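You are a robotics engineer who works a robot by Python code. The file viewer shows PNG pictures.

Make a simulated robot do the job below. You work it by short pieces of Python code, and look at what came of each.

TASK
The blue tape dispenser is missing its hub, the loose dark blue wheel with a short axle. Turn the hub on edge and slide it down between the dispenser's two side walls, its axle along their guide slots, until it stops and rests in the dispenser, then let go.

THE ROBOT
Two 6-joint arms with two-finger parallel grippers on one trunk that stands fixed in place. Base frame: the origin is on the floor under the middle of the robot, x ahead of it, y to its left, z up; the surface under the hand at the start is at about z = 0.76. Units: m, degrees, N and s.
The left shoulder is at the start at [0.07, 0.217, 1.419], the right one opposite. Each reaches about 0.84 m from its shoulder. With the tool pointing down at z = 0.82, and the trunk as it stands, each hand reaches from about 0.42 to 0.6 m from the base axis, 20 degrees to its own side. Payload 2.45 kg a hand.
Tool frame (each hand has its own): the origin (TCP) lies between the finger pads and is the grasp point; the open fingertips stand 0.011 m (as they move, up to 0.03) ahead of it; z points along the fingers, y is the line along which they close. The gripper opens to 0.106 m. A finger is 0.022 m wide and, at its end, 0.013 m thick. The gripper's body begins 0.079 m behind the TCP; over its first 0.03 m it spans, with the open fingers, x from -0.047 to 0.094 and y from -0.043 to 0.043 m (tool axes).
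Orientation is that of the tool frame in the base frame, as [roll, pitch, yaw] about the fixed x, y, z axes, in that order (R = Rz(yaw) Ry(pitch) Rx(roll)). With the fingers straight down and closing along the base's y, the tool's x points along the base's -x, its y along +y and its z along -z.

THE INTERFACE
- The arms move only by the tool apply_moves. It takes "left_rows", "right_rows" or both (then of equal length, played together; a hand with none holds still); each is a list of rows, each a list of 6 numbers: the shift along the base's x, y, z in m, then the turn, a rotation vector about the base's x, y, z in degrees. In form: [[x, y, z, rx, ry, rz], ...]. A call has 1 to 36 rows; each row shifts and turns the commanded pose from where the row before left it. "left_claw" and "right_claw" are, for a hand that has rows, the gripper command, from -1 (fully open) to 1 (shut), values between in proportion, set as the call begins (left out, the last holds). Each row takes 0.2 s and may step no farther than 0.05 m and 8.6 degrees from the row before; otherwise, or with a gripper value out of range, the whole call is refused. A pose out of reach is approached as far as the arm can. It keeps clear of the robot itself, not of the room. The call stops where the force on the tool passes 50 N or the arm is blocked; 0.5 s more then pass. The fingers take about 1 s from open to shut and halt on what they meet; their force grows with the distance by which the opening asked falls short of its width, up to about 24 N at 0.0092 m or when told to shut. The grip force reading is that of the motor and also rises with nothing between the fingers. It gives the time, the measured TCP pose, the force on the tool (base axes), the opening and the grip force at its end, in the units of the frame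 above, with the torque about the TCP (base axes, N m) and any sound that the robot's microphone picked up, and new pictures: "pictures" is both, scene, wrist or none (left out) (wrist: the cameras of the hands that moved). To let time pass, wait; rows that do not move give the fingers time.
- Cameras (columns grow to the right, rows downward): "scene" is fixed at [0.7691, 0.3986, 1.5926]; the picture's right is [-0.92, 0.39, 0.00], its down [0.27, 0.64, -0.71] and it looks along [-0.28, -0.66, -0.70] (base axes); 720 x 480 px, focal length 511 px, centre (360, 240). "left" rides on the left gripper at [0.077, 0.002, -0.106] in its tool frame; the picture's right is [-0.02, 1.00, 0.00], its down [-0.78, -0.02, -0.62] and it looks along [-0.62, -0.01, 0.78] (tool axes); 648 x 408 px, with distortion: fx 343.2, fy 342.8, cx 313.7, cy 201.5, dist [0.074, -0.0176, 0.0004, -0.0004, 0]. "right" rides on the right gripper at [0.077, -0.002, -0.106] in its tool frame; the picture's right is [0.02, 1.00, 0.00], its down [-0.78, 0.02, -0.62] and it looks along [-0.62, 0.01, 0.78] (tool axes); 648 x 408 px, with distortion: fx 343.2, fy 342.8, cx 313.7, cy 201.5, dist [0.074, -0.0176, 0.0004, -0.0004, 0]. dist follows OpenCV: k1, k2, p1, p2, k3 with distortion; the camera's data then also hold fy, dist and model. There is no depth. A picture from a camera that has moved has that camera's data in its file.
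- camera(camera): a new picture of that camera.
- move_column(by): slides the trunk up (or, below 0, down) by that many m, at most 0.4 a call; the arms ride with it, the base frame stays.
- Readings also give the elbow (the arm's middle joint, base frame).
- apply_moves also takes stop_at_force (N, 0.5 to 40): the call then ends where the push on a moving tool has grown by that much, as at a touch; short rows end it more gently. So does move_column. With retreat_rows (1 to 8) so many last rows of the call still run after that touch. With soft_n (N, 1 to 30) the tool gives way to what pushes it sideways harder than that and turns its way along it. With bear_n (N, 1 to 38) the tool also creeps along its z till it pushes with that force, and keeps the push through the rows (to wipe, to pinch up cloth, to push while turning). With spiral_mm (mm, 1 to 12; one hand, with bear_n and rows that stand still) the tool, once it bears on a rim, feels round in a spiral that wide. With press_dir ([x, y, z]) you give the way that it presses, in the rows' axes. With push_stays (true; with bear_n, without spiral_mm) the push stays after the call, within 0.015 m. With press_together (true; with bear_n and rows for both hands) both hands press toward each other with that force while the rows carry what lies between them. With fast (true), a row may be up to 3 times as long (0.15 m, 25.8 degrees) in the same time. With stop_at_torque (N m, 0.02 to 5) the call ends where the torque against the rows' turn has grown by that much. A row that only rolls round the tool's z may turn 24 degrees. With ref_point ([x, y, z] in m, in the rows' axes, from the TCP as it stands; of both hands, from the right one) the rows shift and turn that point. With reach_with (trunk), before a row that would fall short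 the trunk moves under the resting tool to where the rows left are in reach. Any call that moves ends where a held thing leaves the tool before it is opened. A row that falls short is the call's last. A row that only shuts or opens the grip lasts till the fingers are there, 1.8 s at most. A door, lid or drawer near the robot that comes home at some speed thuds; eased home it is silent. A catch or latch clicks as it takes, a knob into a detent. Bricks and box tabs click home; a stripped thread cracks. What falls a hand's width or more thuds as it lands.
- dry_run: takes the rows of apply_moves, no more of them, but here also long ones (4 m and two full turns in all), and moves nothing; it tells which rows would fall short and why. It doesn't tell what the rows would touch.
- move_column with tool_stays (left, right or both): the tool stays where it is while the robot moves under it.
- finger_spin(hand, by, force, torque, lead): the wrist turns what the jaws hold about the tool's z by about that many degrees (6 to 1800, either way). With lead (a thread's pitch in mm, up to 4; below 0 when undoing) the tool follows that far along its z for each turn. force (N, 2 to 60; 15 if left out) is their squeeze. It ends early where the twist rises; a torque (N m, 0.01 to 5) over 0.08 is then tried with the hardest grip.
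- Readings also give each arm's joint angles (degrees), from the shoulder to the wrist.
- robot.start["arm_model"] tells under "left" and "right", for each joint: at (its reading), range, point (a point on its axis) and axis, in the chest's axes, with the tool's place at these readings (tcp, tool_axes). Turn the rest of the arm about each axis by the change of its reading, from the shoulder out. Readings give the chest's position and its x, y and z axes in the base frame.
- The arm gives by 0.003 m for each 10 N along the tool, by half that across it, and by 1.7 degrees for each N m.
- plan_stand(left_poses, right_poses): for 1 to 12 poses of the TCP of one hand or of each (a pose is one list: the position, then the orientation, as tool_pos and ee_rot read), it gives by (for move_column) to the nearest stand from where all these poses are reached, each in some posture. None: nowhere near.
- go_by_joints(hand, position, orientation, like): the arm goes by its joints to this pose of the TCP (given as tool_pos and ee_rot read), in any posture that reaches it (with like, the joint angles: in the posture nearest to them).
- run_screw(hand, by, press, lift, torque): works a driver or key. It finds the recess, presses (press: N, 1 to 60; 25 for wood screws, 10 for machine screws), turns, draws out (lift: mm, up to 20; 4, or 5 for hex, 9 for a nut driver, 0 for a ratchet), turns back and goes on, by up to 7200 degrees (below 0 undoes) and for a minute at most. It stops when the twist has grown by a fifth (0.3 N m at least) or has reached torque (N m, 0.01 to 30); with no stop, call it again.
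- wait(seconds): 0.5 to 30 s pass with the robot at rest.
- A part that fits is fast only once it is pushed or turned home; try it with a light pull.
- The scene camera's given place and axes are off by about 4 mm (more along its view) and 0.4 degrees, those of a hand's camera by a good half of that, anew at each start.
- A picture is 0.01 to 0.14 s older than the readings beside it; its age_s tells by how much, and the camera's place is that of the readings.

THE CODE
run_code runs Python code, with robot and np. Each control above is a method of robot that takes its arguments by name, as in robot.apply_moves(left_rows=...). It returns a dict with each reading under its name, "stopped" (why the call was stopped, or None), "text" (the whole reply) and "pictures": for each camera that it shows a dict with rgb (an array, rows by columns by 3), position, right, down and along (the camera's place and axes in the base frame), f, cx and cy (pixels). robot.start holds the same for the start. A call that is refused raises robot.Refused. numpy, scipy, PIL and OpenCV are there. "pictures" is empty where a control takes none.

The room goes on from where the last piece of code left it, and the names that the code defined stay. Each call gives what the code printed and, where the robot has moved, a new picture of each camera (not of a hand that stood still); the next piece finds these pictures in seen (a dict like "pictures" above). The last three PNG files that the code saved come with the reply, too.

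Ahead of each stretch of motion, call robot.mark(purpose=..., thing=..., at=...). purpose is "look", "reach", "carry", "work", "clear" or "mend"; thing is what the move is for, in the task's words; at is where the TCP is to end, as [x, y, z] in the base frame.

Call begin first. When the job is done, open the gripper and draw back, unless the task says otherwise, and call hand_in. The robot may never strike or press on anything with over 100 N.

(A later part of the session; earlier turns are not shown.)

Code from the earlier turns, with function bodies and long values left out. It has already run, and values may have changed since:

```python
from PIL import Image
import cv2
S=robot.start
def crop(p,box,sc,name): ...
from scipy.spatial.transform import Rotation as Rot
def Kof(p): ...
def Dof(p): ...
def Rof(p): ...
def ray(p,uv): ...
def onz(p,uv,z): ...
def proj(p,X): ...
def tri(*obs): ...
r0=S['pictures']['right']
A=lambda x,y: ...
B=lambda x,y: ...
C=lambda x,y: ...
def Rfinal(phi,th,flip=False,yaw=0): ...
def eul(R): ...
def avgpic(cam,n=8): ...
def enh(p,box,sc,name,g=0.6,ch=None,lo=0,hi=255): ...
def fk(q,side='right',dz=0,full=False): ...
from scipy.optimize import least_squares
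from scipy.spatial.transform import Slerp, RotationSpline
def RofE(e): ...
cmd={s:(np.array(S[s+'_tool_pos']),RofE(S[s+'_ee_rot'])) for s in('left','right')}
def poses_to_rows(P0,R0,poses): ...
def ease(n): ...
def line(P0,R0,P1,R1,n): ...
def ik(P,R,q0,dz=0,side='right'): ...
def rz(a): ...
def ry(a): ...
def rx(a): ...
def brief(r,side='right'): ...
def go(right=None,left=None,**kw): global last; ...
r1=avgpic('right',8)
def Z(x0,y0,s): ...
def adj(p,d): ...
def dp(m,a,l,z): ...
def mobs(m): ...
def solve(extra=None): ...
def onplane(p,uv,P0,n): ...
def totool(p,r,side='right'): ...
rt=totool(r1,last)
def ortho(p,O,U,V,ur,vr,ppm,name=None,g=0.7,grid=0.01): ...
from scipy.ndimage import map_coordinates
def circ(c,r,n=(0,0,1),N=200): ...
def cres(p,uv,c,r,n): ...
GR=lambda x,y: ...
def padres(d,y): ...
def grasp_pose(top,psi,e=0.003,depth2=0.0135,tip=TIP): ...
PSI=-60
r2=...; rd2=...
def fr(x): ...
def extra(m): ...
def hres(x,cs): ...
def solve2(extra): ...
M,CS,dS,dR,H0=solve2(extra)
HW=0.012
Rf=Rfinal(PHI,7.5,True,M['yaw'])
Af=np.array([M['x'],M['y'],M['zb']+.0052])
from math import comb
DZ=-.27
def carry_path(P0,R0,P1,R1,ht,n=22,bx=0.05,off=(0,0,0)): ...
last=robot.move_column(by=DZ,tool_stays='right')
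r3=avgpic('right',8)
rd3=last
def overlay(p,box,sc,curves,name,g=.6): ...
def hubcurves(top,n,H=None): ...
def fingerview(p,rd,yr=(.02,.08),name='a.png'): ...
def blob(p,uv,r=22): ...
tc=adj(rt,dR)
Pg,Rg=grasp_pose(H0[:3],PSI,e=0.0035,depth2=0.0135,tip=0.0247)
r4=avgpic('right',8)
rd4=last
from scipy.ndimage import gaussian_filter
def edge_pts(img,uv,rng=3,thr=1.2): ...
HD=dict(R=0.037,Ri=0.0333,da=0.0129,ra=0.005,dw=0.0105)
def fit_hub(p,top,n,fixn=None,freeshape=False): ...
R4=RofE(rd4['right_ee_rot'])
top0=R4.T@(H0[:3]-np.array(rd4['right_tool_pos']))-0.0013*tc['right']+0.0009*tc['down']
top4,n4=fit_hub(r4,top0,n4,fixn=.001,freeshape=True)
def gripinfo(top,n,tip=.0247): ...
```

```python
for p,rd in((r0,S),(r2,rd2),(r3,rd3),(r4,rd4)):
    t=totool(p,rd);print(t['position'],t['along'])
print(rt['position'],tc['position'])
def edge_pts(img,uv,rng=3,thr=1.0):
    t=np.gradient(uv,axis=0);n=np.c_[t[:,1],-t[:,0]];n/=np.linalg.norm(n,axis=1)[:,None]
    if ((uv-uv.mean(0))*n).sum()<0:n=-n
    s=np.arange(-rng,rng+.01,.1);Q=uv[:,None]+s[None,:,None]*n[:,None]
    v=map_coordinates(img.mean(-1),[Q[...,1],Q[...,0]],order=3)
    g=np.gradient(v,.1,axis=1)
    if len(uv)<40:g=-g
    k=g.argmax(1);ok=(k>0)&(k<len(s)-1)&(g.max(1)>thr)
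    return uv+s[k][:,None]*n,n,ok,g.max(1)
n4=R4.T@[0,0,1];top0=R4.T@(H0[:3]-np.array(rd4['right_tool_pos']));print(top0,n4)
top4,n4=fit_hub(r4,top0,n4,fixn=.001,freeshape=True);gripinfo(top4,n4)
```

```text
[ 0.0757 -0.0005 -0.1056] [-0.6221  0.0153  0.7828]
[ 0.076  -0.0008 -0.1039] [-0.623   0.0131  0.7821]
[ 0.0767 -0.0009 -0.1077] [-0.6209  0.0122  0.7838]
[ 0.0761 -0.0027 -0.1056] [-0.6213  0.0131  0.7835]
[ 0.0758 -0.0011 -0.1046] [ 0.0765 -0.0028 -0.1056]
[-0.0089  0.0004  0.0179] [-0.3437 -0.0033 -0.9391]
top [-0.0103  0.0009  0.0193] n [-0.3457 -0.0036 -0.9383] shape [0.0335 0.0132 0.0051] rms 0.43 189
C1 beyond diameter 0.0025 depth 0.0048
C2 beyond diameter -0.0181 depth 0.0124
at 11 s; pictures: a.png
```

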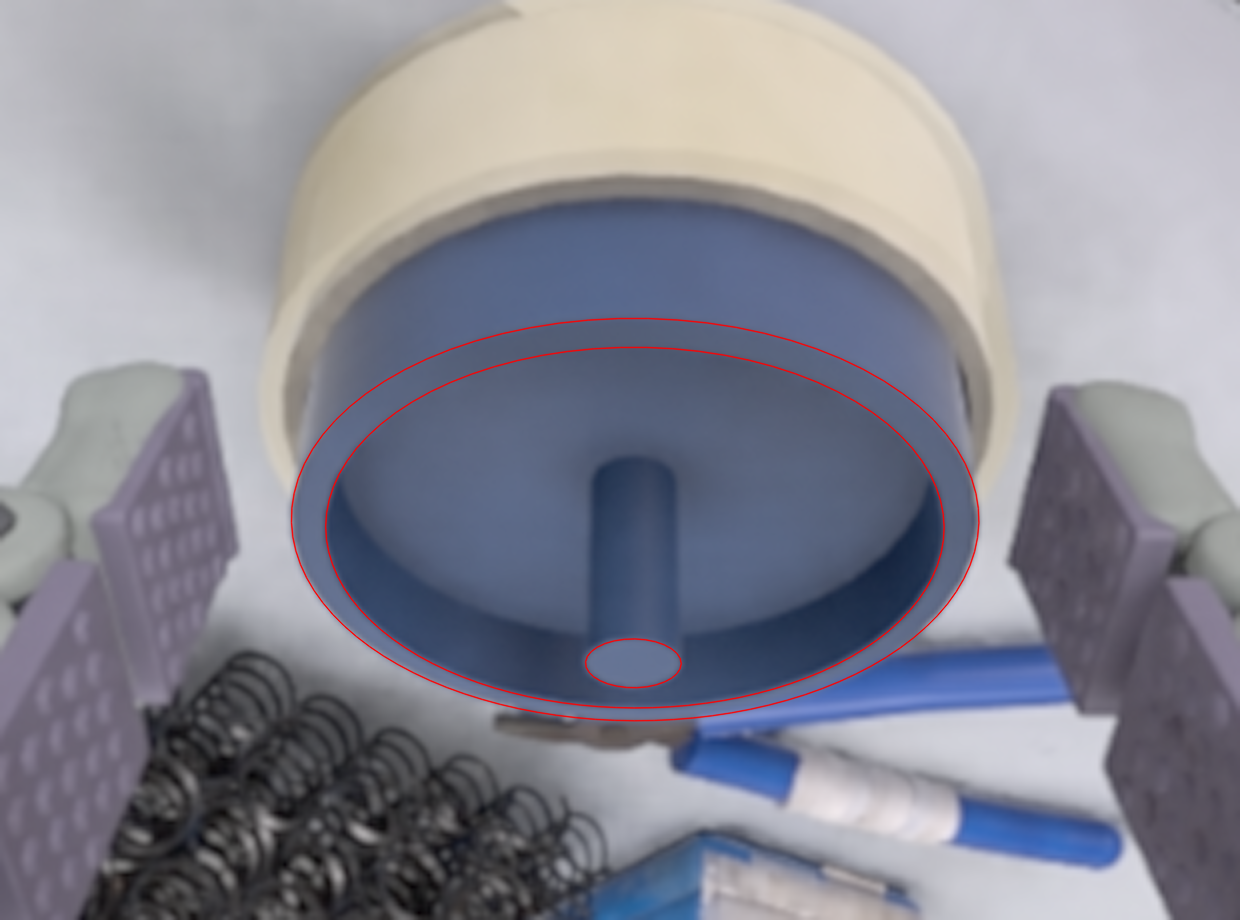

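```python
HD.update(Ri=.0335,da=.0132,ra=.0051)
P1=cmd['right'][0]+[0,0,-0.0013]+0.0007*Rg[:,1]
robot.mark(purpose='reach',thing='hub',at=P1.tolist())
go(right=[(P1,Rg)]*3,right_claw=-0.22)
r5=avgpic('right',8);rd5=last
top5,n5=fit_hub(r5,top4+[0.0004,-.0007,-.0012],n4);gripinfo(top5,n5)
```

```text
clock: 11.5
left_tool_pos: [0.3972, 0.2152, 0.7721]
left_ee_rot: [179.9, 8.1, -179.9]
left_force: [-0.1, 0.4, -0.5]
left_mean force: [0.34, 0.01, -0.17]
left_wrist_torque: [-0.02, -0.02, 0.03]
left_opening: 0.1061
left_finger_force: 0.0
left_joint angles: [-5.3, -0.3, 0.0, 125.6, -0.4, -112.1, -0.3]
left_elbow: [0.0735, 0.218, 0.8497]
right_tool_pos: [0.4795, -0.4567, 0.8103]
right_ee_rot: [-179.8, 20.1, 120.3]
right_force: [-0.1, 0.0, 1.9]
right_mean force: [0.03, 0.26, 1.35]
right_wrist_torque: [-0.01, -0.02, 0.02]
right_opening: 0.0726
right_finger_force: 17.2
right_joint angles: [7.5, 44.0, 0.0, 103.6, 26.9, -99.4, 65.1]
right_elbow: [0.1282, -0.4225, 0.9406]
right joints allow a turn about the tool's z of: [100.0, -230.0]
trunk travel left (down, up): [-0.621, 0.319]
chest position: [0.0027, -0.0012, 1.1488]
chest axes: [[1.0, 0.0, -0.0018], [0.0, 1.0, 0.0006], [0.0018, -0.0006, 1.0]]
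noise 3.831494445148967
top [-0.0109  0.0001  0.0191] n [-0.3462 -0.0036 -0.9381] shape [0.0335 0.0132 0.0051] rms 0.44 171
C1 beyond diameter 0.0021 depth 0.0052
C2 beyond diameter -0.0186 depth 0.0128
at 12 s; pictures: scene, right, a.png
```

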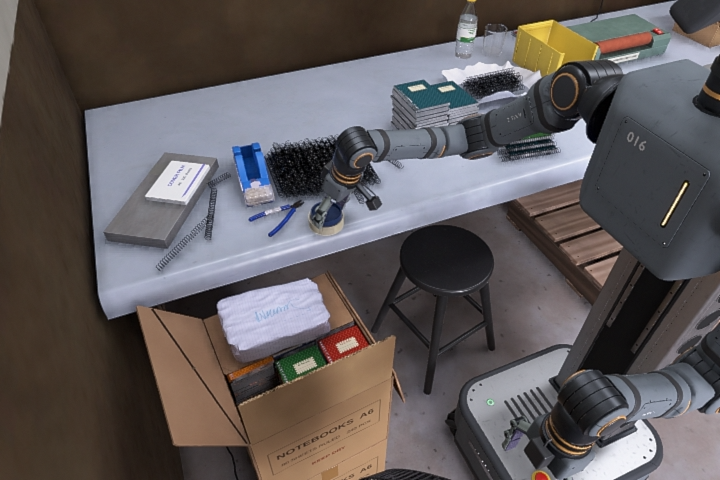

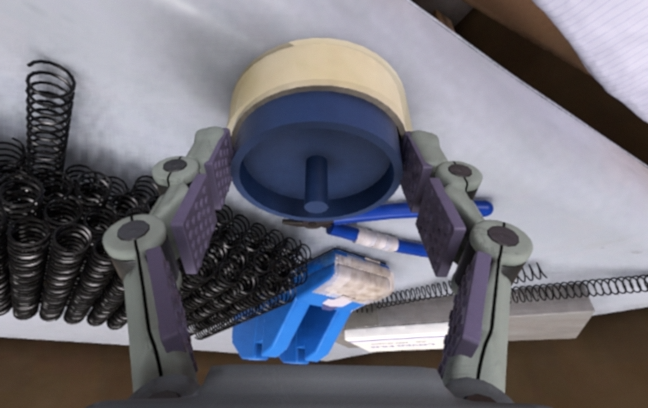

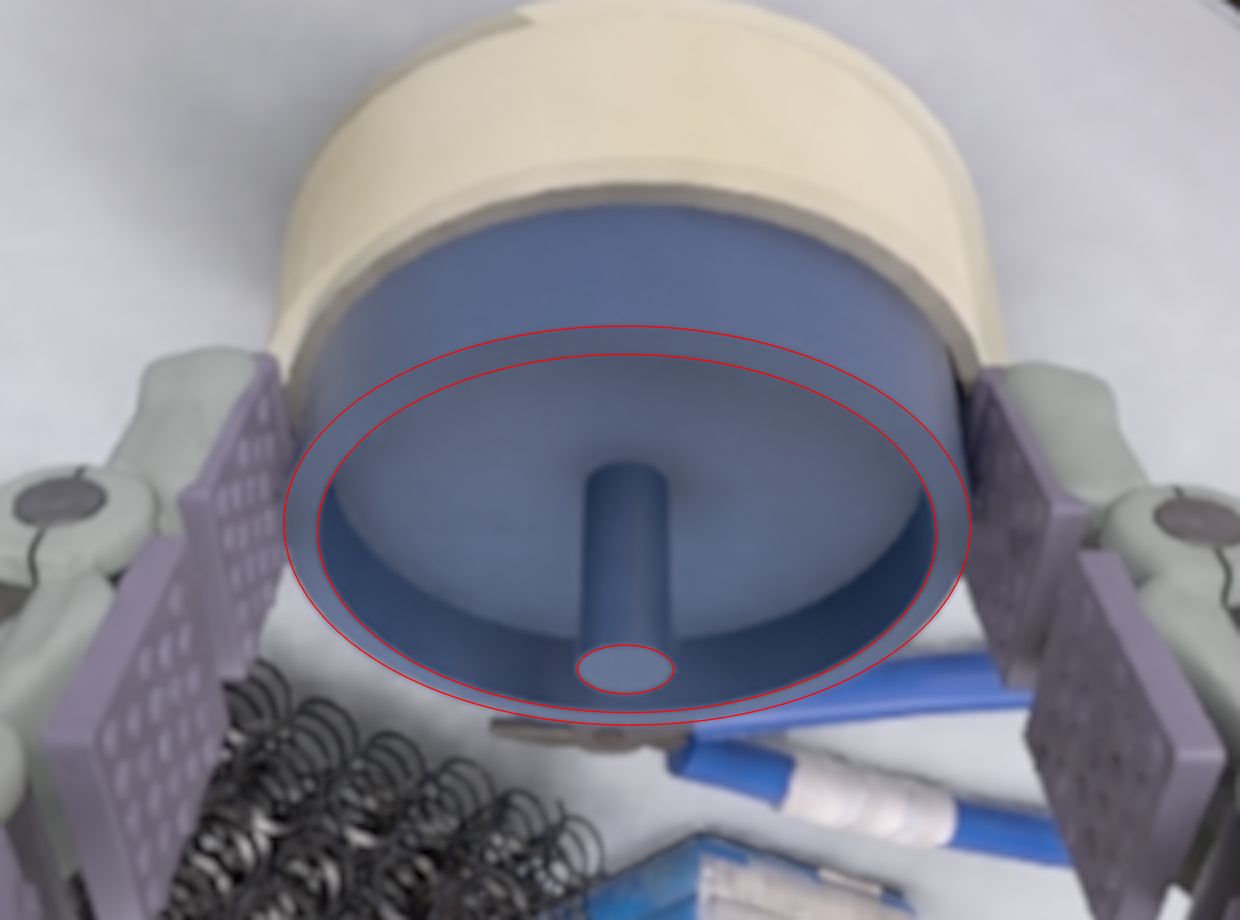

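```python
ht=top5-HW*n5;Pf=Af-Rf@ht
robot.mark(purpose='carry',thing='hub',at=Pf.tolist())
go(right=[(P1+[0,0,z],Rg) for z in(.004,.012,.023,.032)])
r6=avgpic('right',8);rd6=last
top6,n6=fit_hub(r6,top5,n5);gripinfo(top6,n6)
```

```text
clock: 12.8
left_tool_pos: [0.3973, 0.2149, 0.772]
left_ee_rot: [179.9, 8.1, 180.0]
left_force: [-0.8, -1.1, 0.0]
left_wrist_torque: [-0.02, -0.01, 0.01]
left_opening: 0.1061
left_finger_force: 0.0
left_joint angles: [-5.3, -0.3, 0.0, 125.6, -0.4, -112.1, -0.3]
left_elbow: [0.0735, 0.218, 0.8497]
right_tool_pos: [0.482, -0.4559, 0.8426]
right_ee_rot: [-179.7, 20.1, 120.4]
right_force: [0.6, -0.1, 0.3]
right_wrist_torque: [0.0, -0.02, -0.02]
right_opening: 0.0726
right_finger_force: 19.2
right_joint angles: [10.2, 46.5, 0.0, 105.5, 30.1, -103.4, 65.9]
right_elbow: [0.1342, -0.4328, 0.9555]
right joints allow a turn about the tool's z of: [100.0, -230.0]
trunk travel left (down, up): [-0.621, 0.319]
chest position: [0.003, -0.0016, 1.1487]
chest axes: [[1.0, 0.0, -0.0021], [0.0, 1.0, 0.001], [0.0021, -0.001, 1.0]]
noise 1.9431030632496427
top [-0.0108  0.      0.0191] n [-0.3461 -0.0042 -0.9382] shape [0.0335 0.0132 0.0051] rms 0.48 167
C1 beyond diameter 0.0021 depth 0.0052
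C2 beyond diameter -0.0186 depth 0.0128
at 13 s; pictures: scene, right, a.png
```

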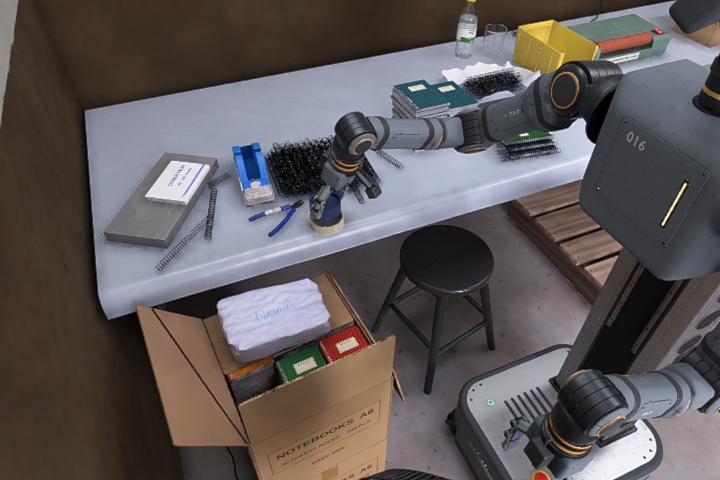

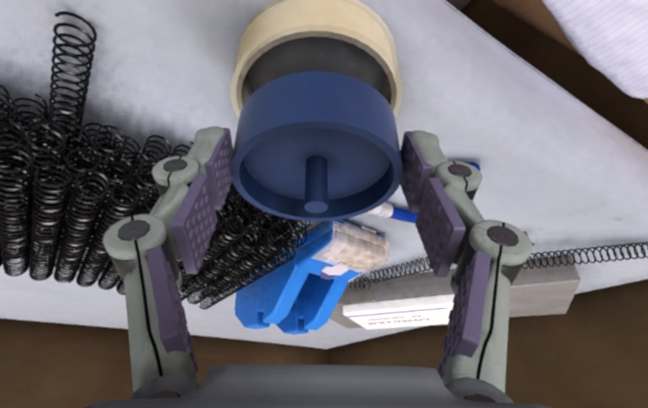

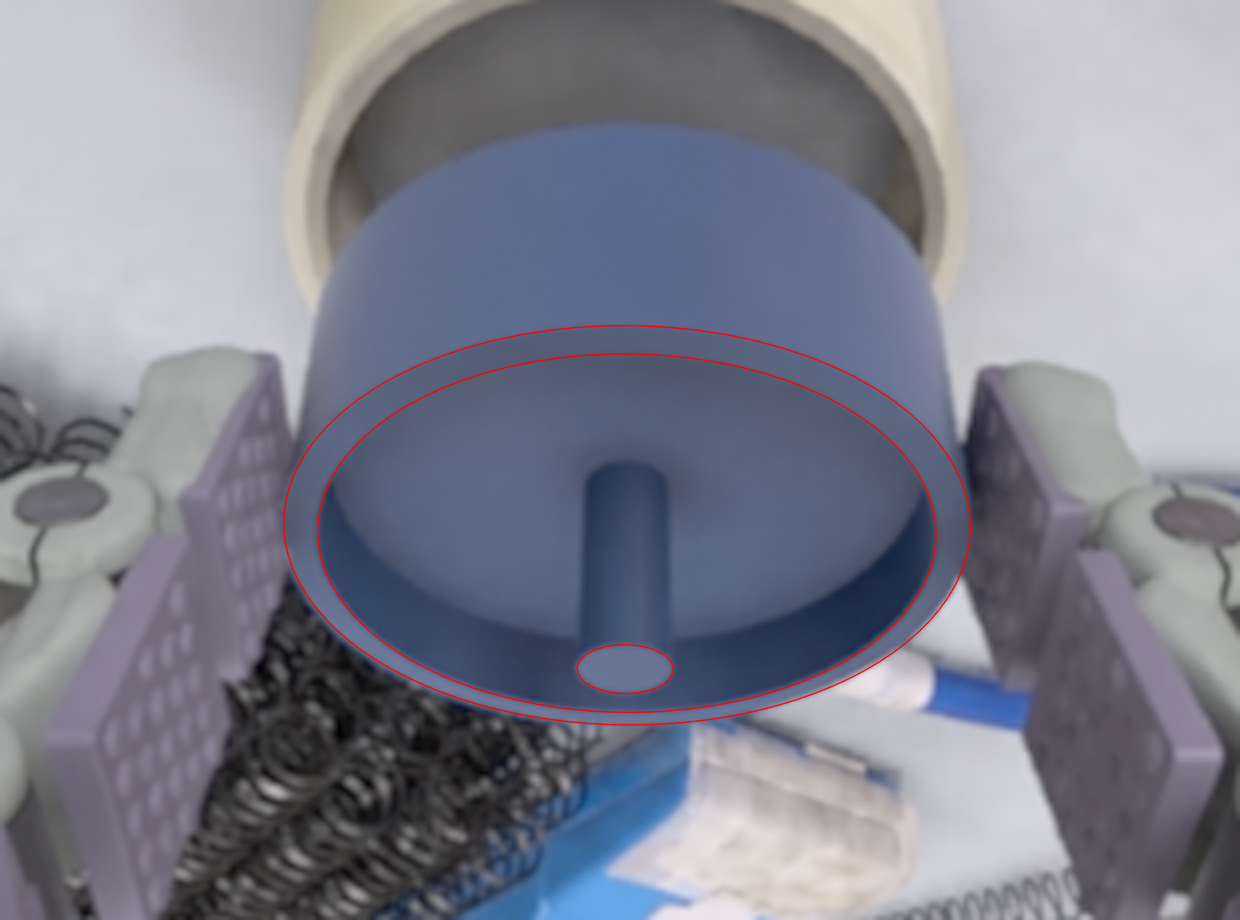

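```python
G4=Z(160,40,4)
s=least_squares(lambda w:[cres(tc,G4(*q),top6-w[0]*n6,.037,n6)*1e3 for q in[(635,122),(470,154),(790,156),(390,198),(872,205)]],[.024]);print('width',s.x,s.fun)
HW=s.x[0]/2;ht=top6-HW*n6
def final_R(n,th,yaw):
    u=np.array([0,0,1.])-n[2]*n;u/=np.linalg.norm(u);Bt=np.array([-n,u,np.cross(-n,u)]).T
    t=np.radians(th);a=np.array([1.,0,0]);U=np.array([0,-np.sin(t),-np.cos(t)])
    return rz(yaw)@np.array([a,U,np.cross(a,U)]).T@Bt.T
Rf=final_R(n6,7.5,M['yaw']);Pf=Af-Rf@ht
def carry2(P0,R0,P1,R1,ht,n=21,off=(0,8,0)):
    h0=P0+R0@ht;h1=P1+R1@ht;out=[]
    pts=np.array([h0,h0+[0.025,-0.012,0.055],h1+[-0.018,0.11,0.003],h1]);sl=Slerp([0,1],Rot.from_matrix([R0,R1]))
    for t in ease(n):
        h=sum(comb(3,i)*t**i*(1-t)**(3-i)*pts[i] for i in range(4))
        R=Rot.from_rotvec(np.array(off)*4*t*(1-t),degrees=True).as_matrix()@sl(min(t,1)).as_matrix();out.append((h-R@ht,R))
    return out
cp=carry2(*cmd['right'],Pf+[0,0,.054],Rf,ht)
q=last['right_joint angles'];Q=[];E=[]
for P,R in cp:q,e=ik(P,R,q,DZ);Q.append(q);E.append(e)
rows=poses_to_rows(*cmd['right'],cp);mr=np.linalg.norm(np.array(rows)[:,3:],axis=1).max()
print(np.array(Q)[:,1].round(),max(E),mr,np.array([P+R@ht for P,R in cp]).round(3).tolist())
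t=robot.dry_run(right_rows=rows)['text'];print(t)
if 'every row' in t and max(E)<1 and mr<8.6 and np.array(Q)[:,1].max()<78 and .02<2*HW<.029:
    robot.mark(purpose='carry',thing='hub',at=Pf.tolist())
    go(right=cp)
    r7=avgpic('right',8);rd7=last;sc7=avgpic('scene',3)
    top7,n7=fit_hub(r7,top6,n6);gripinfo(top7,n7)
    enh(sc7,(215,100,305,215),10,'b.png',g=.7)
```

```text
width [0.0264] [ 0.1744 -0.1438 -0.0834  0.0442 -0.01  ]
[47. 50. 52. 55. 58. 61. 63. 65. 67. 69. 71. 72. 72. 72. 72. 70. 69. 67.
 65. 63. 62.] 2.7912012963478017e-11 7.705425860253581 [[0.49, -0.47, 0.818], [0.494, -0.473, 0.824], [0.499, -0.478, 0.832], [0.504, -0.484, 0.838], [0.51, -0.492, 0.845], [0.517, -0.501, 0.85], [0.524, -0.512, 0.855], [0.531, -0.524, 0.86], [0.538, -0.537, 0.864], [0.546, -0.551, 0.868], [0.553, -0.565, 0.871], [0.561, -0.581, 0.873], [0.568, -0.597, 0.876], [0.574, -0.613, 0.877], [0.581, -0.63, 0.879], [0.587, -0.647, 0.88], [0.592, -0.664, 0.88], [0.597, -0.682, 0.881], [0.602, -0.699, 0.881], [0.604, -0.713, 0.881], [0.606, -0.72, 0.88]]
every row is in reach
clock: 17.7
left_tool_pos: [0.3977, 0.216, 0.771]
left_ee_rot: [179.8, 8.1, 180.0]
left_force: [-0.8, -0.3, -0.1]
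left_wrist_torque: [0.0, 0.0, -0.02]
left_opening: 0.1061
left_finger_force: 0.0
left_joint angles: [-5.3, 0.2, 0.0, 125.5, 0.1, -111.9, 0.1]
left_elbow: [0.072, 0.2179, 0.8477]
right_tool_pos: [0.5787, -0.7162, 0.8947]
right_ee_rot: [157.6, -68.0, 17.0]
right_force: [0.3, -0.6, 0.0]
right_wrist_torque: [-0.03, 0.03, 0.02]
right_opening: 0.0726
right_finger_force: 18.7
right_joint angles: [14.6, 62.4, 0.0, 48.4, 120.8, -31.6, 103.1]
right_elbow: [0.1339, -0.4821, 1.0218]
right joints allow a turn about the tool's z of: [70.0, -270.0]
trunk travel left (down, up): [-0.621, 0.319]
chest position: [0.0018, -0.0018, 1.1483]
chest axes: [[1.0, 0.0, -0.0021], [0.0, 1.0, 0.0017], [0.0021, -0.0017, 1.0]]
noise 4.086434640726853
noise 0.537073883943743
top [-0.0108  0.0001  0.0191] n [-0.3462 -0.0037 -0.9382] shape [0.0335 0.0132 0.0051] rms 0.66 155
C1 beyond diameter 0.0021 depth 0.0052
C2 beyond diameter -0.0185 depth 0.0128
at 18 s; pictures: scene, right, a.png, b.png
```

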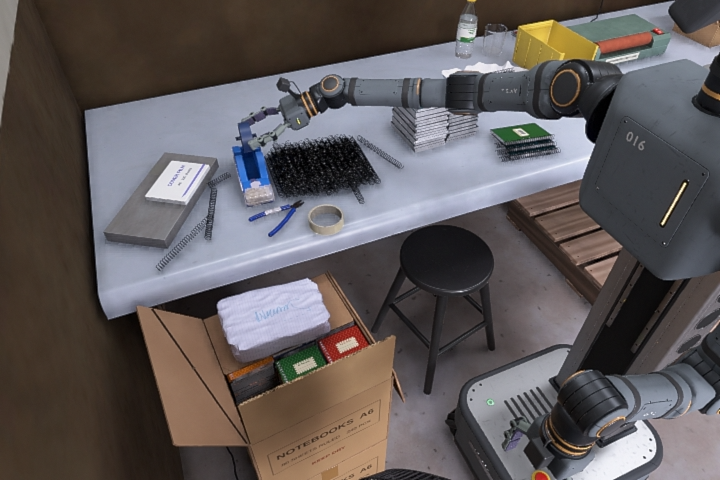

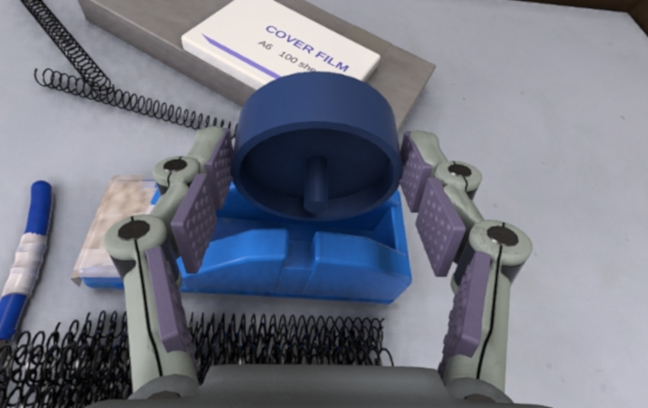

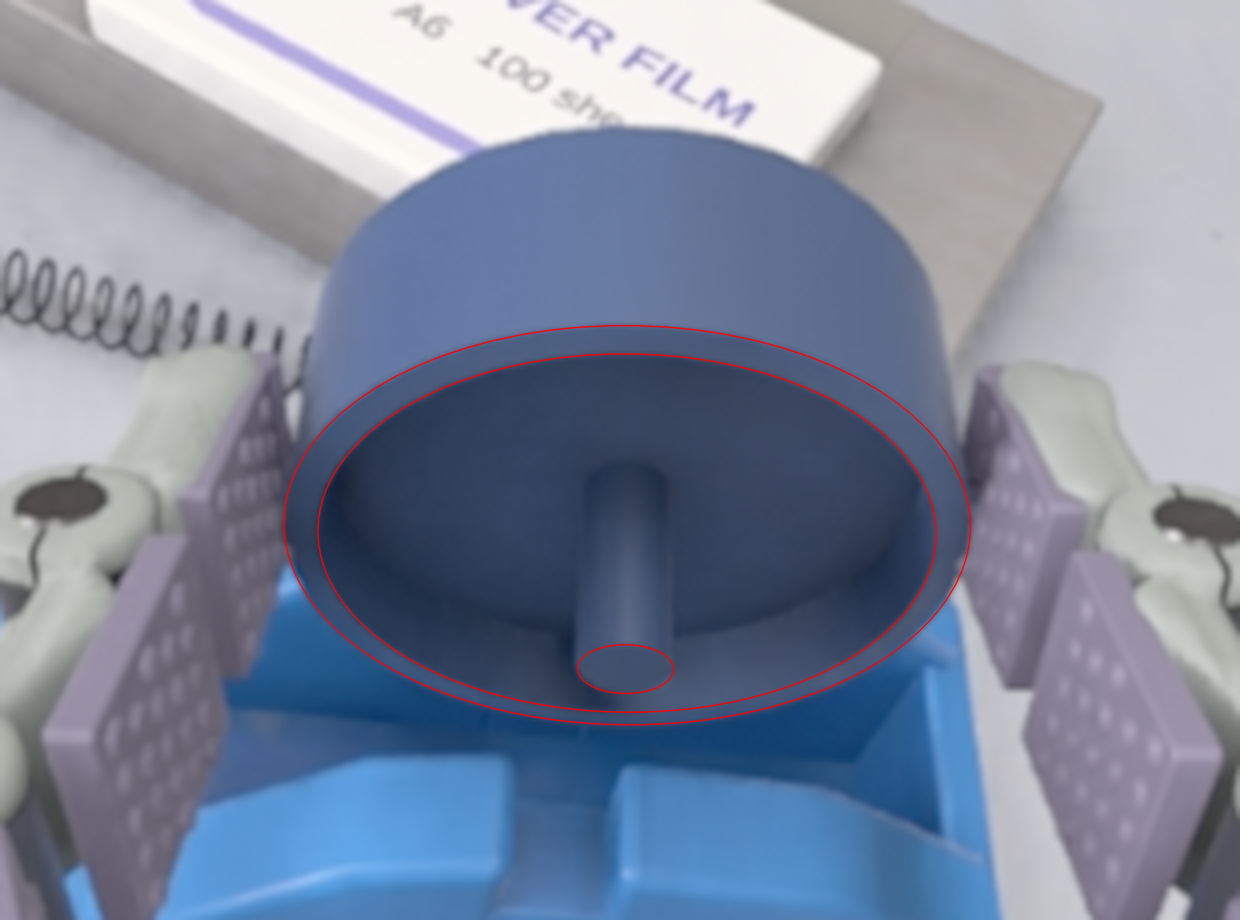

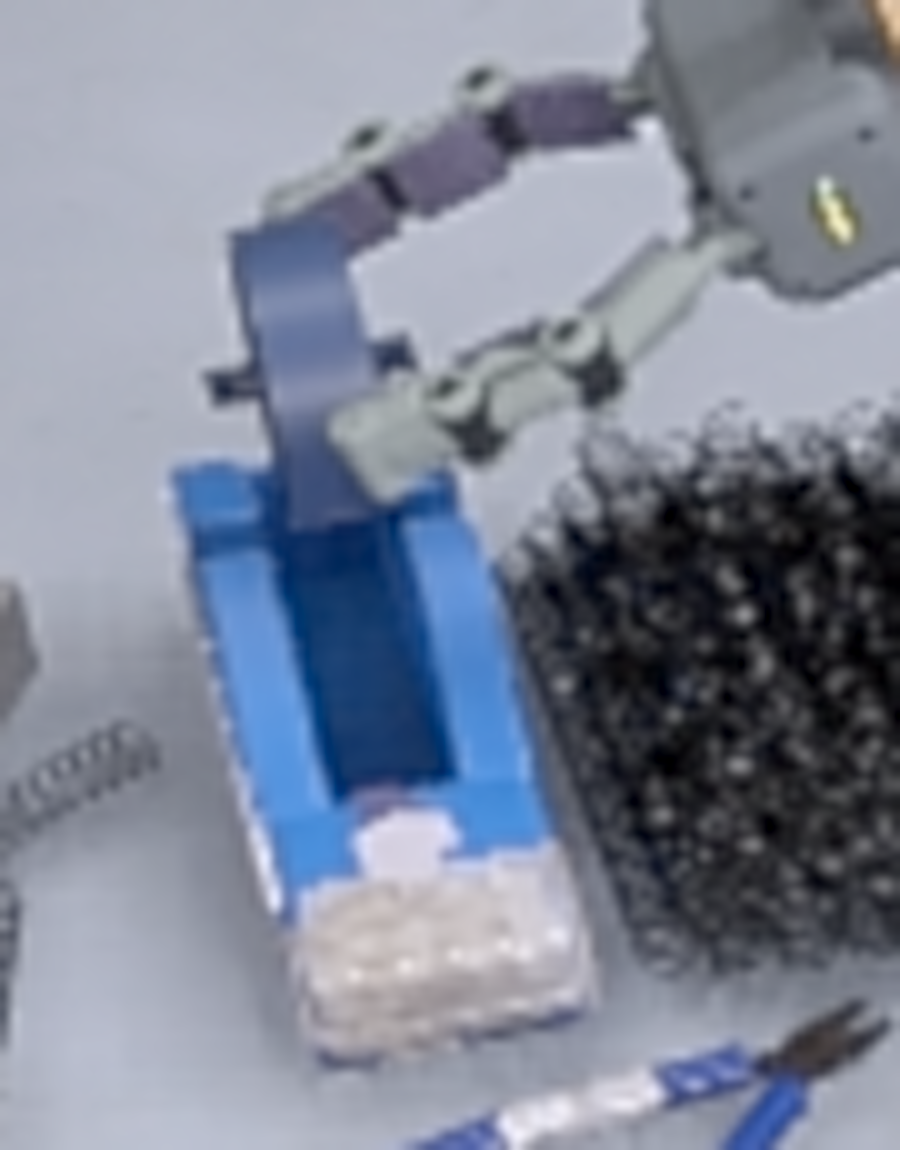

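```python
def camfrom(P,R,p):
    q=dict(tc);q['rgb']=p['rgb'];q['position']=P+R@tc['position']
    for k in('right','down','along'):q[k]=R@tc[k]
    return q
def dcurves(m):
    s=m['s'];prof=[(-m['lb'],.76),(-m['lb'],m['zbk']),(-m['lk2'],m['zk2']),(-s,m['zt']),(-s,m['zb']),(s,m['zb']),(s,m['zt']),(m['lk'],m['zk']),(m['le'],m['ze'])]
    return [(np.array([dp(m,a,l,z) for l,z in prof]),(255,255,0)) for a in(-m['W'],-m['g'],m['g'],m['W'])]
def hcurves(P,R,top,n):
    T=P+R@top;N=R@n
    return [(circ(T,.037,N),(255,0,0)),(circ(T-2*HW*N,.037,N),(255,0,0)),(circ(T+HD['da']*N,.005,N),(255,0,0)),(circ(T-(2*HW+HD['da'])*N,.005,N),(255,0,0))]
P7=np.array(rd7['right_tool_pos']);R7=RofE(rd7['right_ee_rot']);print(P7,cmd['right'][0],Rot.from_matrix(R7@Rf.T).as_rotvec(degrees=True),totool(r7,rd7)['position'])
c7=camfrom(P7,R7,r7)
overlay(c7,(170,170,430,320),5,dcurves(M),'a.png',g=.9)
enh(r7,(170,170,430,320),5,'c.png',g=1,ch=2,lo=40,hi=230)
overlay(adj(sc7,dS),(225,115,280,190),14,dcurves(M)+hcurves(P7,R7,top7,n7),'b.png',g=.8)
```

```text
[ 0.5787 -0.7162  0.8947] [ 0.5784 -0.7154  0.897 ] [-0.0394  0.2025  0.0253] [ 0.079  -0.0018 -0.1058]
at 18 s; pictures: a.png, c.png, b.png
```

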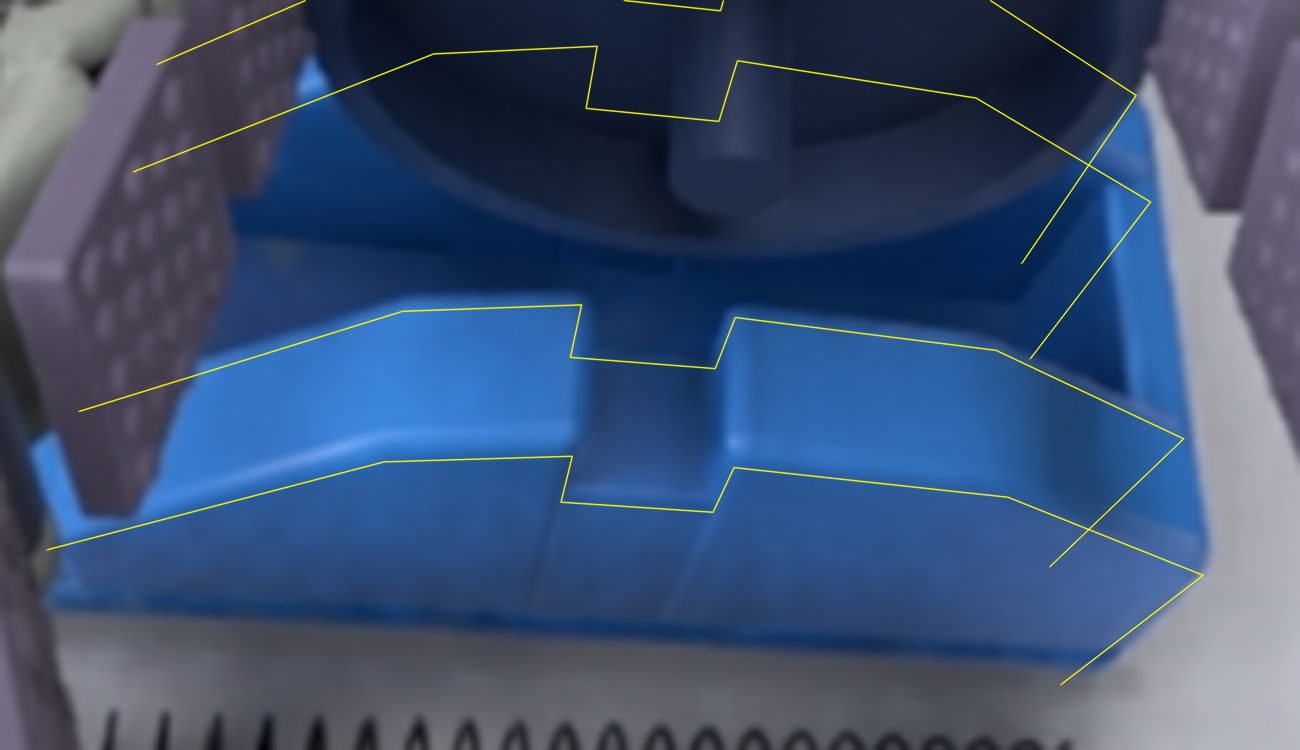

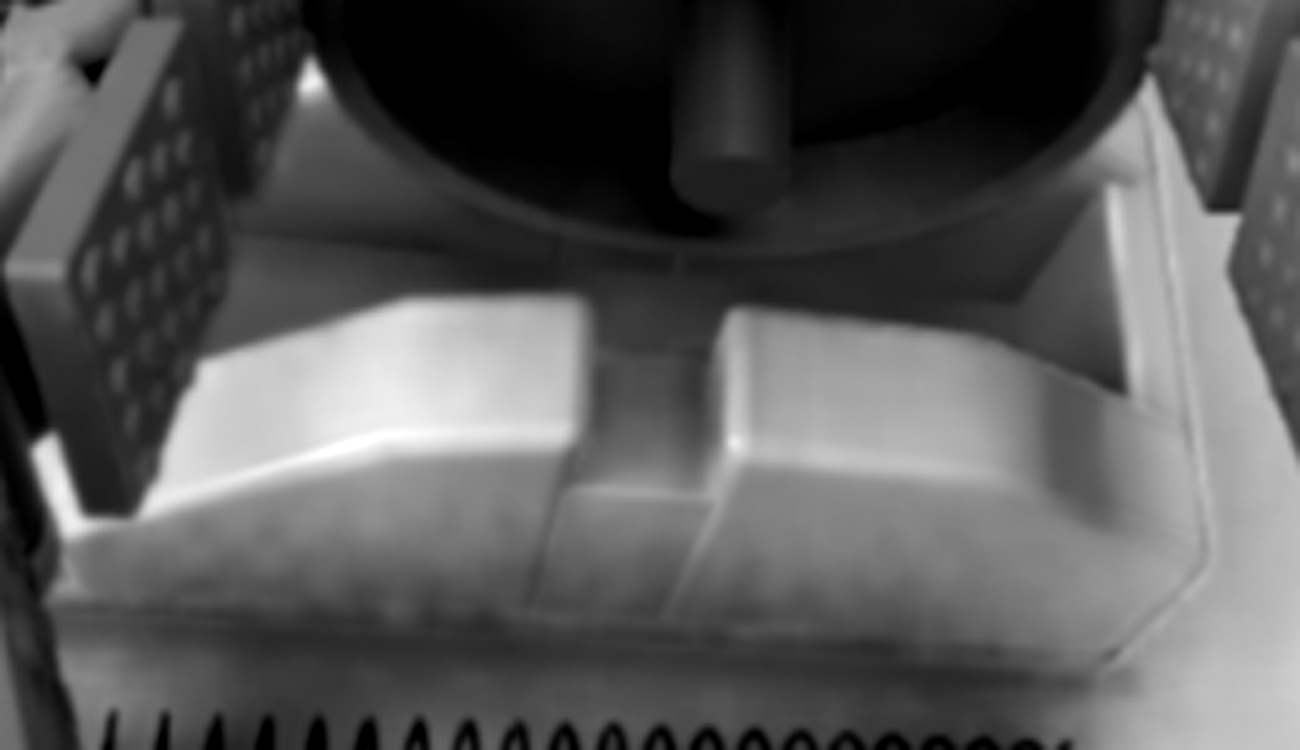

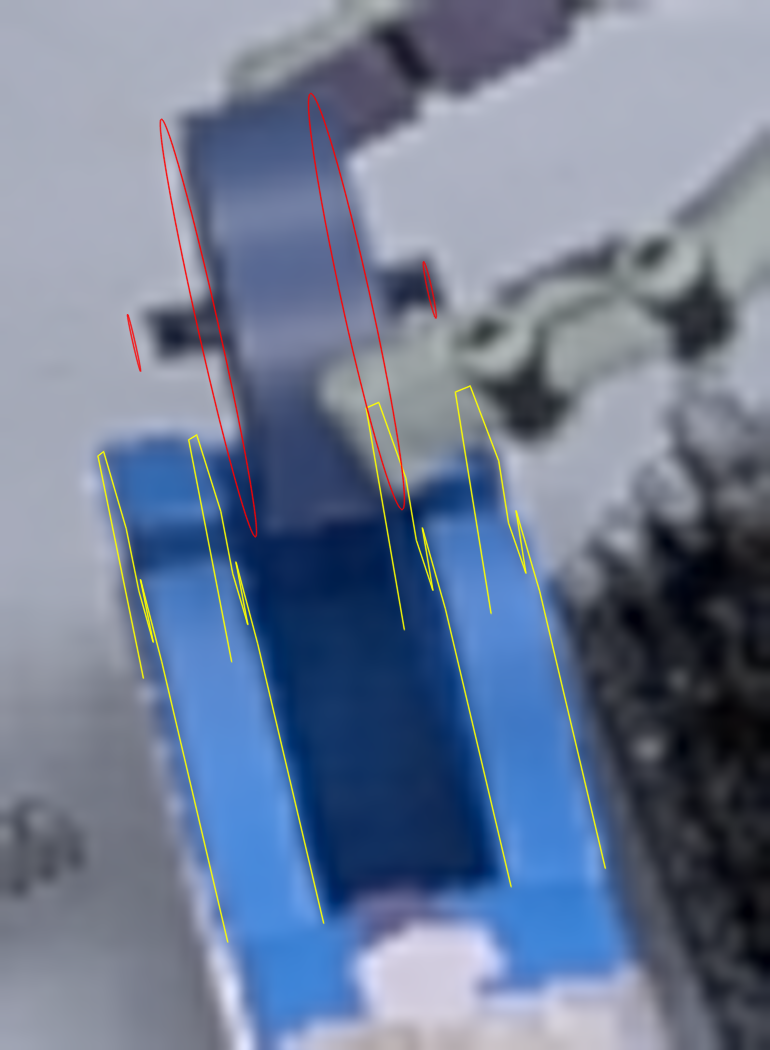

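```python
J=Z(170,170,5)
def o7(m):
    g,W,s,zt=m['g'],m['W'],m['s']-.0004,m['zt']
    return [((-g+.0005,s,zt),J(588,292)),((-g+.0005,-s,zt),J(730,305)),((-W,s,zt),J(577,443)),((-W,-s,zt),J(730,454)),((-W,s,m['zb']),J(565,489)),((-W,-s,m['zb']),J(713,499)),
      ((-g+.0005,m['lk'],m['zk']),J(403,298)),((-W,m['lk'],m['zk']),J(385,446)),((-g+.0005,-m['lk2'],m['zk2']),J(992,336)),((-W,-m['lb'],m['zbk']),J(1210,560))]
def f(x):
    m=dict(M);m['yaw']+=x[3]
    return np.r_[np.concatenate([(proj(c7,dp(m,*P)+rz(M['yaw'])@x[:3])[0]-uv)/.7 for P,uv in o7(m)]),x[:3]/.002]
s=least_squares(f,np.zeros(4),x_scale=[.001]*3+[.5]);print('disp offset a,l,z,yaw',s.x,np.sqrt(np.diag(np.linalg.inv(s.jac.T@s.jac))));off7=s.x
RD=rz(M['yaw']);hc=P7+R7@ht;print('hub rel model',RD.T@(hc-Af))
cs7=adj(sc7,dS)
def prof(p,pts,ch):
    aa=np.arange(-.042,.042,.0002);v=0
    for X in pts:
        uv=proj(p,X+aa[:,None]*RD[:,0]);v=v+map_coordinates(np.asarray(p['rgb'],float)@ch,[uv[:,1],uv[:,0]],order=3)
    v/=len(pts);g=np.abs(np.gradient(v));k=[i for i in range(1,len(g)-1) if g[i]>g[i-1] and g[i]>=g[i+1] and g[i]>.3*g.max()]
    return [(round(aa[i]*1e3,1),round(np.gradient(v)[i],1)) for i in k]
Y=np.array([.3,.59,.11])
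print('gap',prof(cs7,[dp(M,0,l,np.interp(l,[M['s'],M['lk'],M['le']],[M['zt'],M['zk'],M['ze']])) for l in np.linspace(.012,.045,20)],Y))
d=hc-cs7['position'];d-=RD[:,0]*(d@RD[:,0]);d/=np.linalg.norm(d);upv=np.cross(d,RD[:,0]);upv*=np.sign(upv[2])
print('hub',prof(cs7,[hc+h*upv for h in np.linspace(.009,.022,12)],Y))
print('axle',prof(cs7,[hc+h*upv for h in np.linspace(-.001,.002,4)],Y))
```

```text
disp offset a,l,z,yaw [0.0011 0.0001 0.0006 0.2046] [0.0003 0.0002 0.0007 0.2573]
hub rel model [ 0.0003 -0.0007  0.0516]
gap [(-37.2, 1.5), (-17.4, -3.8), (17.2, 4.2), (33.4, -2.4), (37.4, 2.6)]
hub [(-17.6, -4.8), (8.4, -3.6), (11.8, 7.8)]
axle [(-28.4, -6.7), (-18.4, 3.5), (8.4, -3.2), (22.8, 7.7)]
at 18 s; pictures: none, as the robot has not moved
```

```python
P0=cmd['right'][0];sh=RD@np.array([0.003,0.0007,0])
dzs=[.002,.006,.011,.016,.021,.026,.031,.036,.040,.0435,.046,.048,.0495,.0505,.0515,.0525,.0535,.0545]
path=[(P0+sh*min(1,(i+1)/2)-[0,0,d],Rf) for i,d in enumerate(dzs)]
robot.mark(purpose='carry',thing='hub',at=(P7+sh-[0,0,.051]).tolist())
go(right=path,stop_at_force=2.5)
r8=avgpic('right',8);rd8=last;sc8=avgpic('scene',3)
top8,n8=fit_hub(r8,top7,n7);gripinfo(top8,n8)
P8=np.array(rd8['right_tool_pos']);R8=RofE(rd8['right_ee_rot']);print('hub rel seat',RD.T@(P8+R8@(top8-HW*n8)-Af),RD.T@R8@n8)
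enh(sc8,(220,120,300,200),12,'b.png',g=.8)
```

```text
clock: 21.9
left_tool_pos: [0.3977, 0.2158, 0.7709]
left_ee_rot: [179.8, 8.1, 180.0]
left_force: [-0.3, -0.6, -0.1]
left_wrist_torque: [-0.01, -0.02, 0.02]
left_opening: 0.1061
left_finger_force: 0.1
left_joint angles: [-5.3, 0.1, 0.0, 125.5, 0.1, -112.0, 0.0]
left_elbow: [0.0723, 0.2192, 0.8512]
right_tool_pos: [0.5818, -0.7165, 0.8441]
right_ee_rot: [157.2, -68.0, 17.3]
right_force: [0.8, -1.2, 1.4]
right_wrist_torque: [-0.05, -0.02, 0.04]
right_opening: 0.0726
right_finger_force: 19.1
right_joint angles: [23.3, 55.0, 0.0, 35.5, 121.6, -35.5, 89.5]
right_elbow: [0.1654, -0.4592, 1.0045]
right joints allow a turn about the tool's z of: [80.0, -260.0]
trunk travel left (down, up): [-0.622, 0.318]
chest position: [0.0019, -0.0019, 1.1483]
chest axes: [[1.0, 0.0, -0.0022], [0.0, 1.0, 0.0017], [0.0022, -0.0017, 1.0]]
stopped in row 18 (right hand): the force on the tool changed by as much as was asked; the commanded pose now lies on the row's line, as far along as the tool got
noise 8.035684510720818
noise 0.5378647342270619
top [-0.0108  0.      0.0193] n [-0.3506 -0.0025 -0.9365] shape [0.0335 0.0132 0.0051] rms 1.08 115
C1 beyond diameter 0.002 depth 0.005
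C2 beyond diameter -0.0186 depth 0.0127
hub rel seat [ 0.0037 -0.0009  0.001 ] [-1.     -0.0016 -0.0021]
at 22 s; pictures: scene, right, a.png, b.png
```

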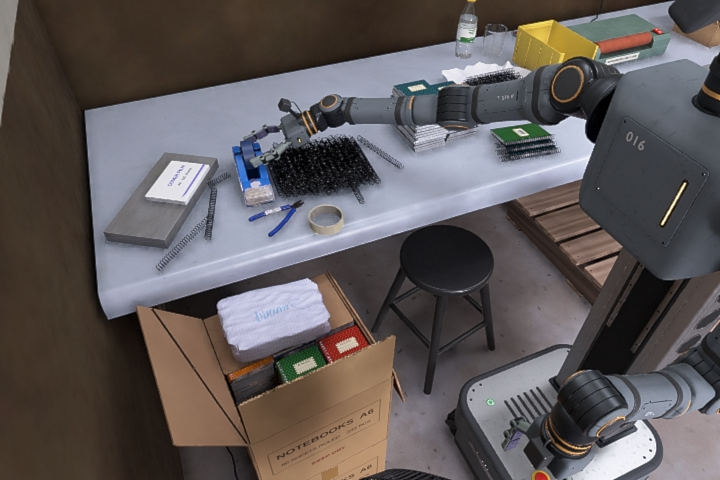

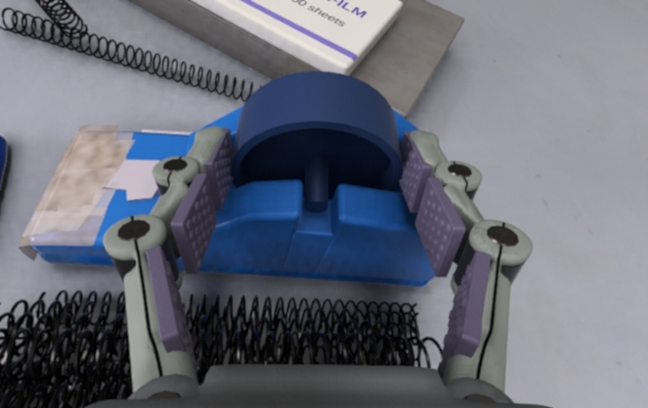

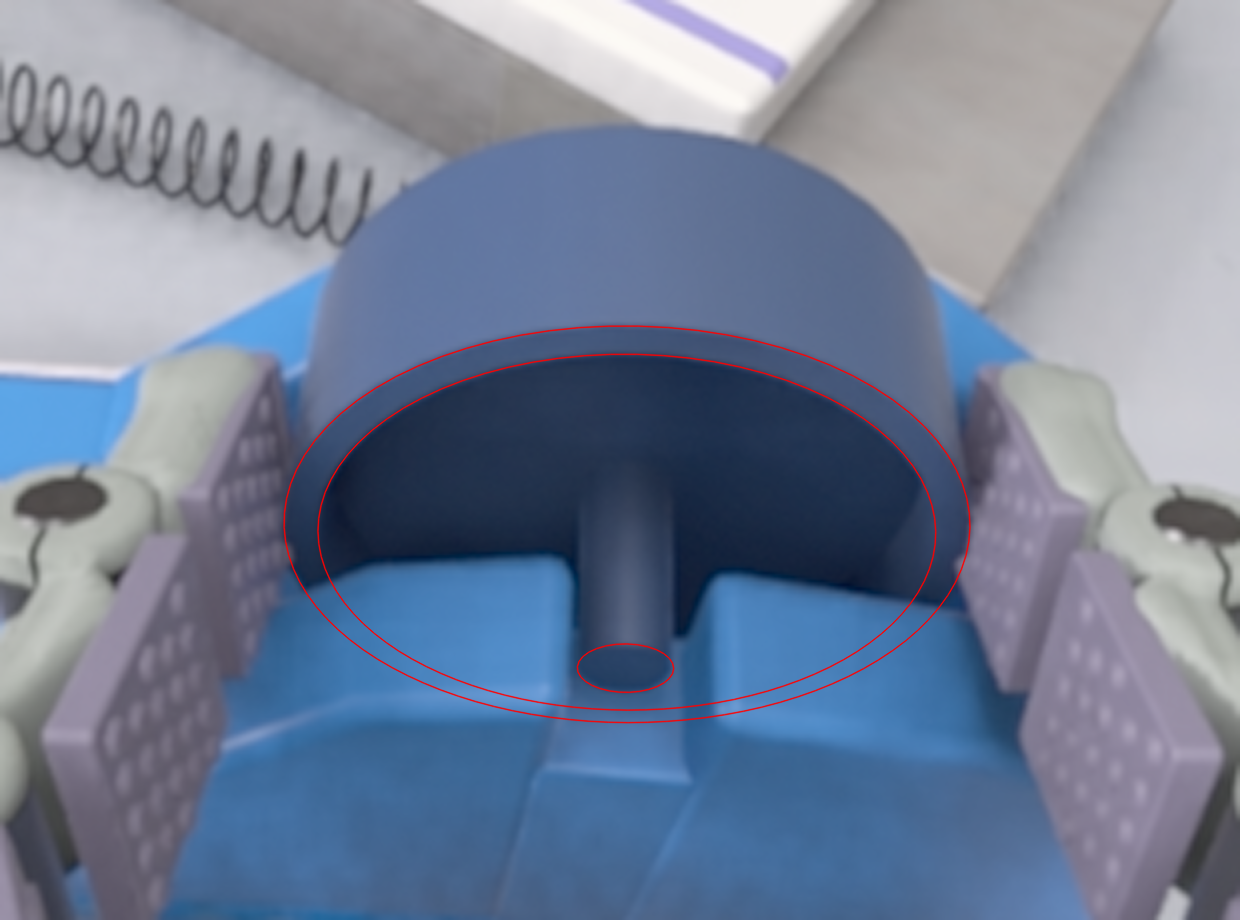

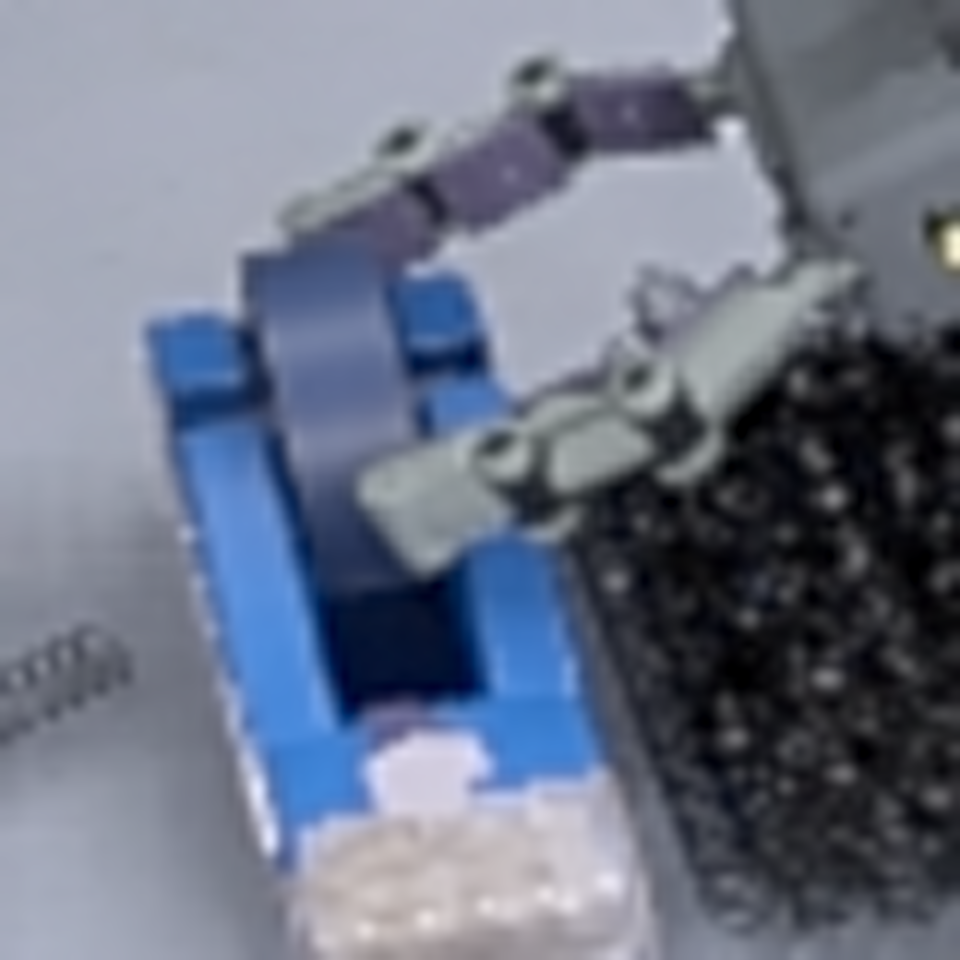

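```python
Pc,Rc=cmd['right'];Pend=Pc+np.array([-0.06,0.02,0.075])
rp=line(Pc,Rc,Pend,Rc,6)
q,e=ik(Pend,Rc,last['right_joint angles'],DZ);print(q.round(),e)
t=robot.dry_run(right_rows=poses_to_rows(Pc,Rc,rp))['text'];print(t)
if 'every row' in t:
    robot.mark(purpose='clear',thing='hub',at=Pend.tolist())
    r=go(right=[(Pc,Rc)],right_claw=-0.75,pictures='wrist')
    enh(r['pictures']['right'],(160,40,470,270),4,'c.png',g=.6)
    if r['right_opening']>0.085 and r['stopped'] is None:
        go(right=rp)
        r9=avgpic('right',8);sc9=avgpic('scene',3)
        enh(r9,(190,80,460,290),5,'a.png',g=.6);enh(sc9,(220,125,290,210),12,'b.png',g=.8)
```

```text
[-14.  80.   0.  60. 164. -26.  88.] 20.47730705532213
right hand would fall short: row 4, 5, 6 (row 4: joint 4 at its end (1 is at the shoulder); short by 0.003 m and 0.0 degrees; the last pose is in reach with the trunk moved by 0.05 m; with reach_with the robot looks for a place from which the rows are in reach)
at 22 s; pictures: scene
```

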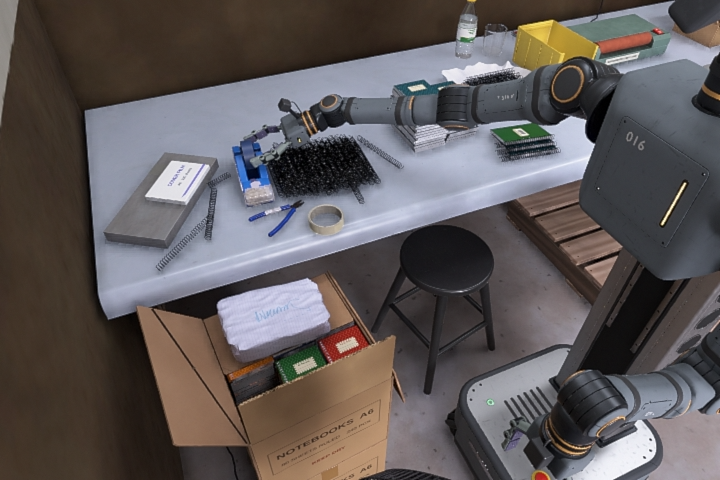

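```python
Pend=Pc+np.array([-0.006,0.0,0.115]);Rend=ry(-18)@Rc
rp=line(Pc,Rc,Pend,Rend,6)
q,e=ik(Pend,Rend,last['right_joint angles'],DZ);print(q.round(),e)
t=robot.dry_run(right_rows=poses_to_rows(Pc,Rc,rp))['text'];print(t)
if 'every row' in t and e<1 and q[1]<78:
    robot.mark(purpose='clear',thing='hub',at=Pend.tolist())
    r=go(right=[(Pc,Rc)],right_claw=-1,pictures='wrist')
    enh(r['pictures']['right'],(160,40,470,270),4,'c.png',g=.6)
    if r['right_opening']>0.095 and r['stopped'] is None:
        go(right=rp)
        r9=avgpic('right',8);sc9=avgpic('scene',3)
        enh(r9,(170,220,420,380),5,'a.png',g=.6);enh(sc9,(220,125,290,210),12,'b.png',g=.8)
```

```text
[  9.  65.   0.  50. 164. -30.  71.] 1.2796271159162196
every row is in reach
at 22 s; pictures: scene
```

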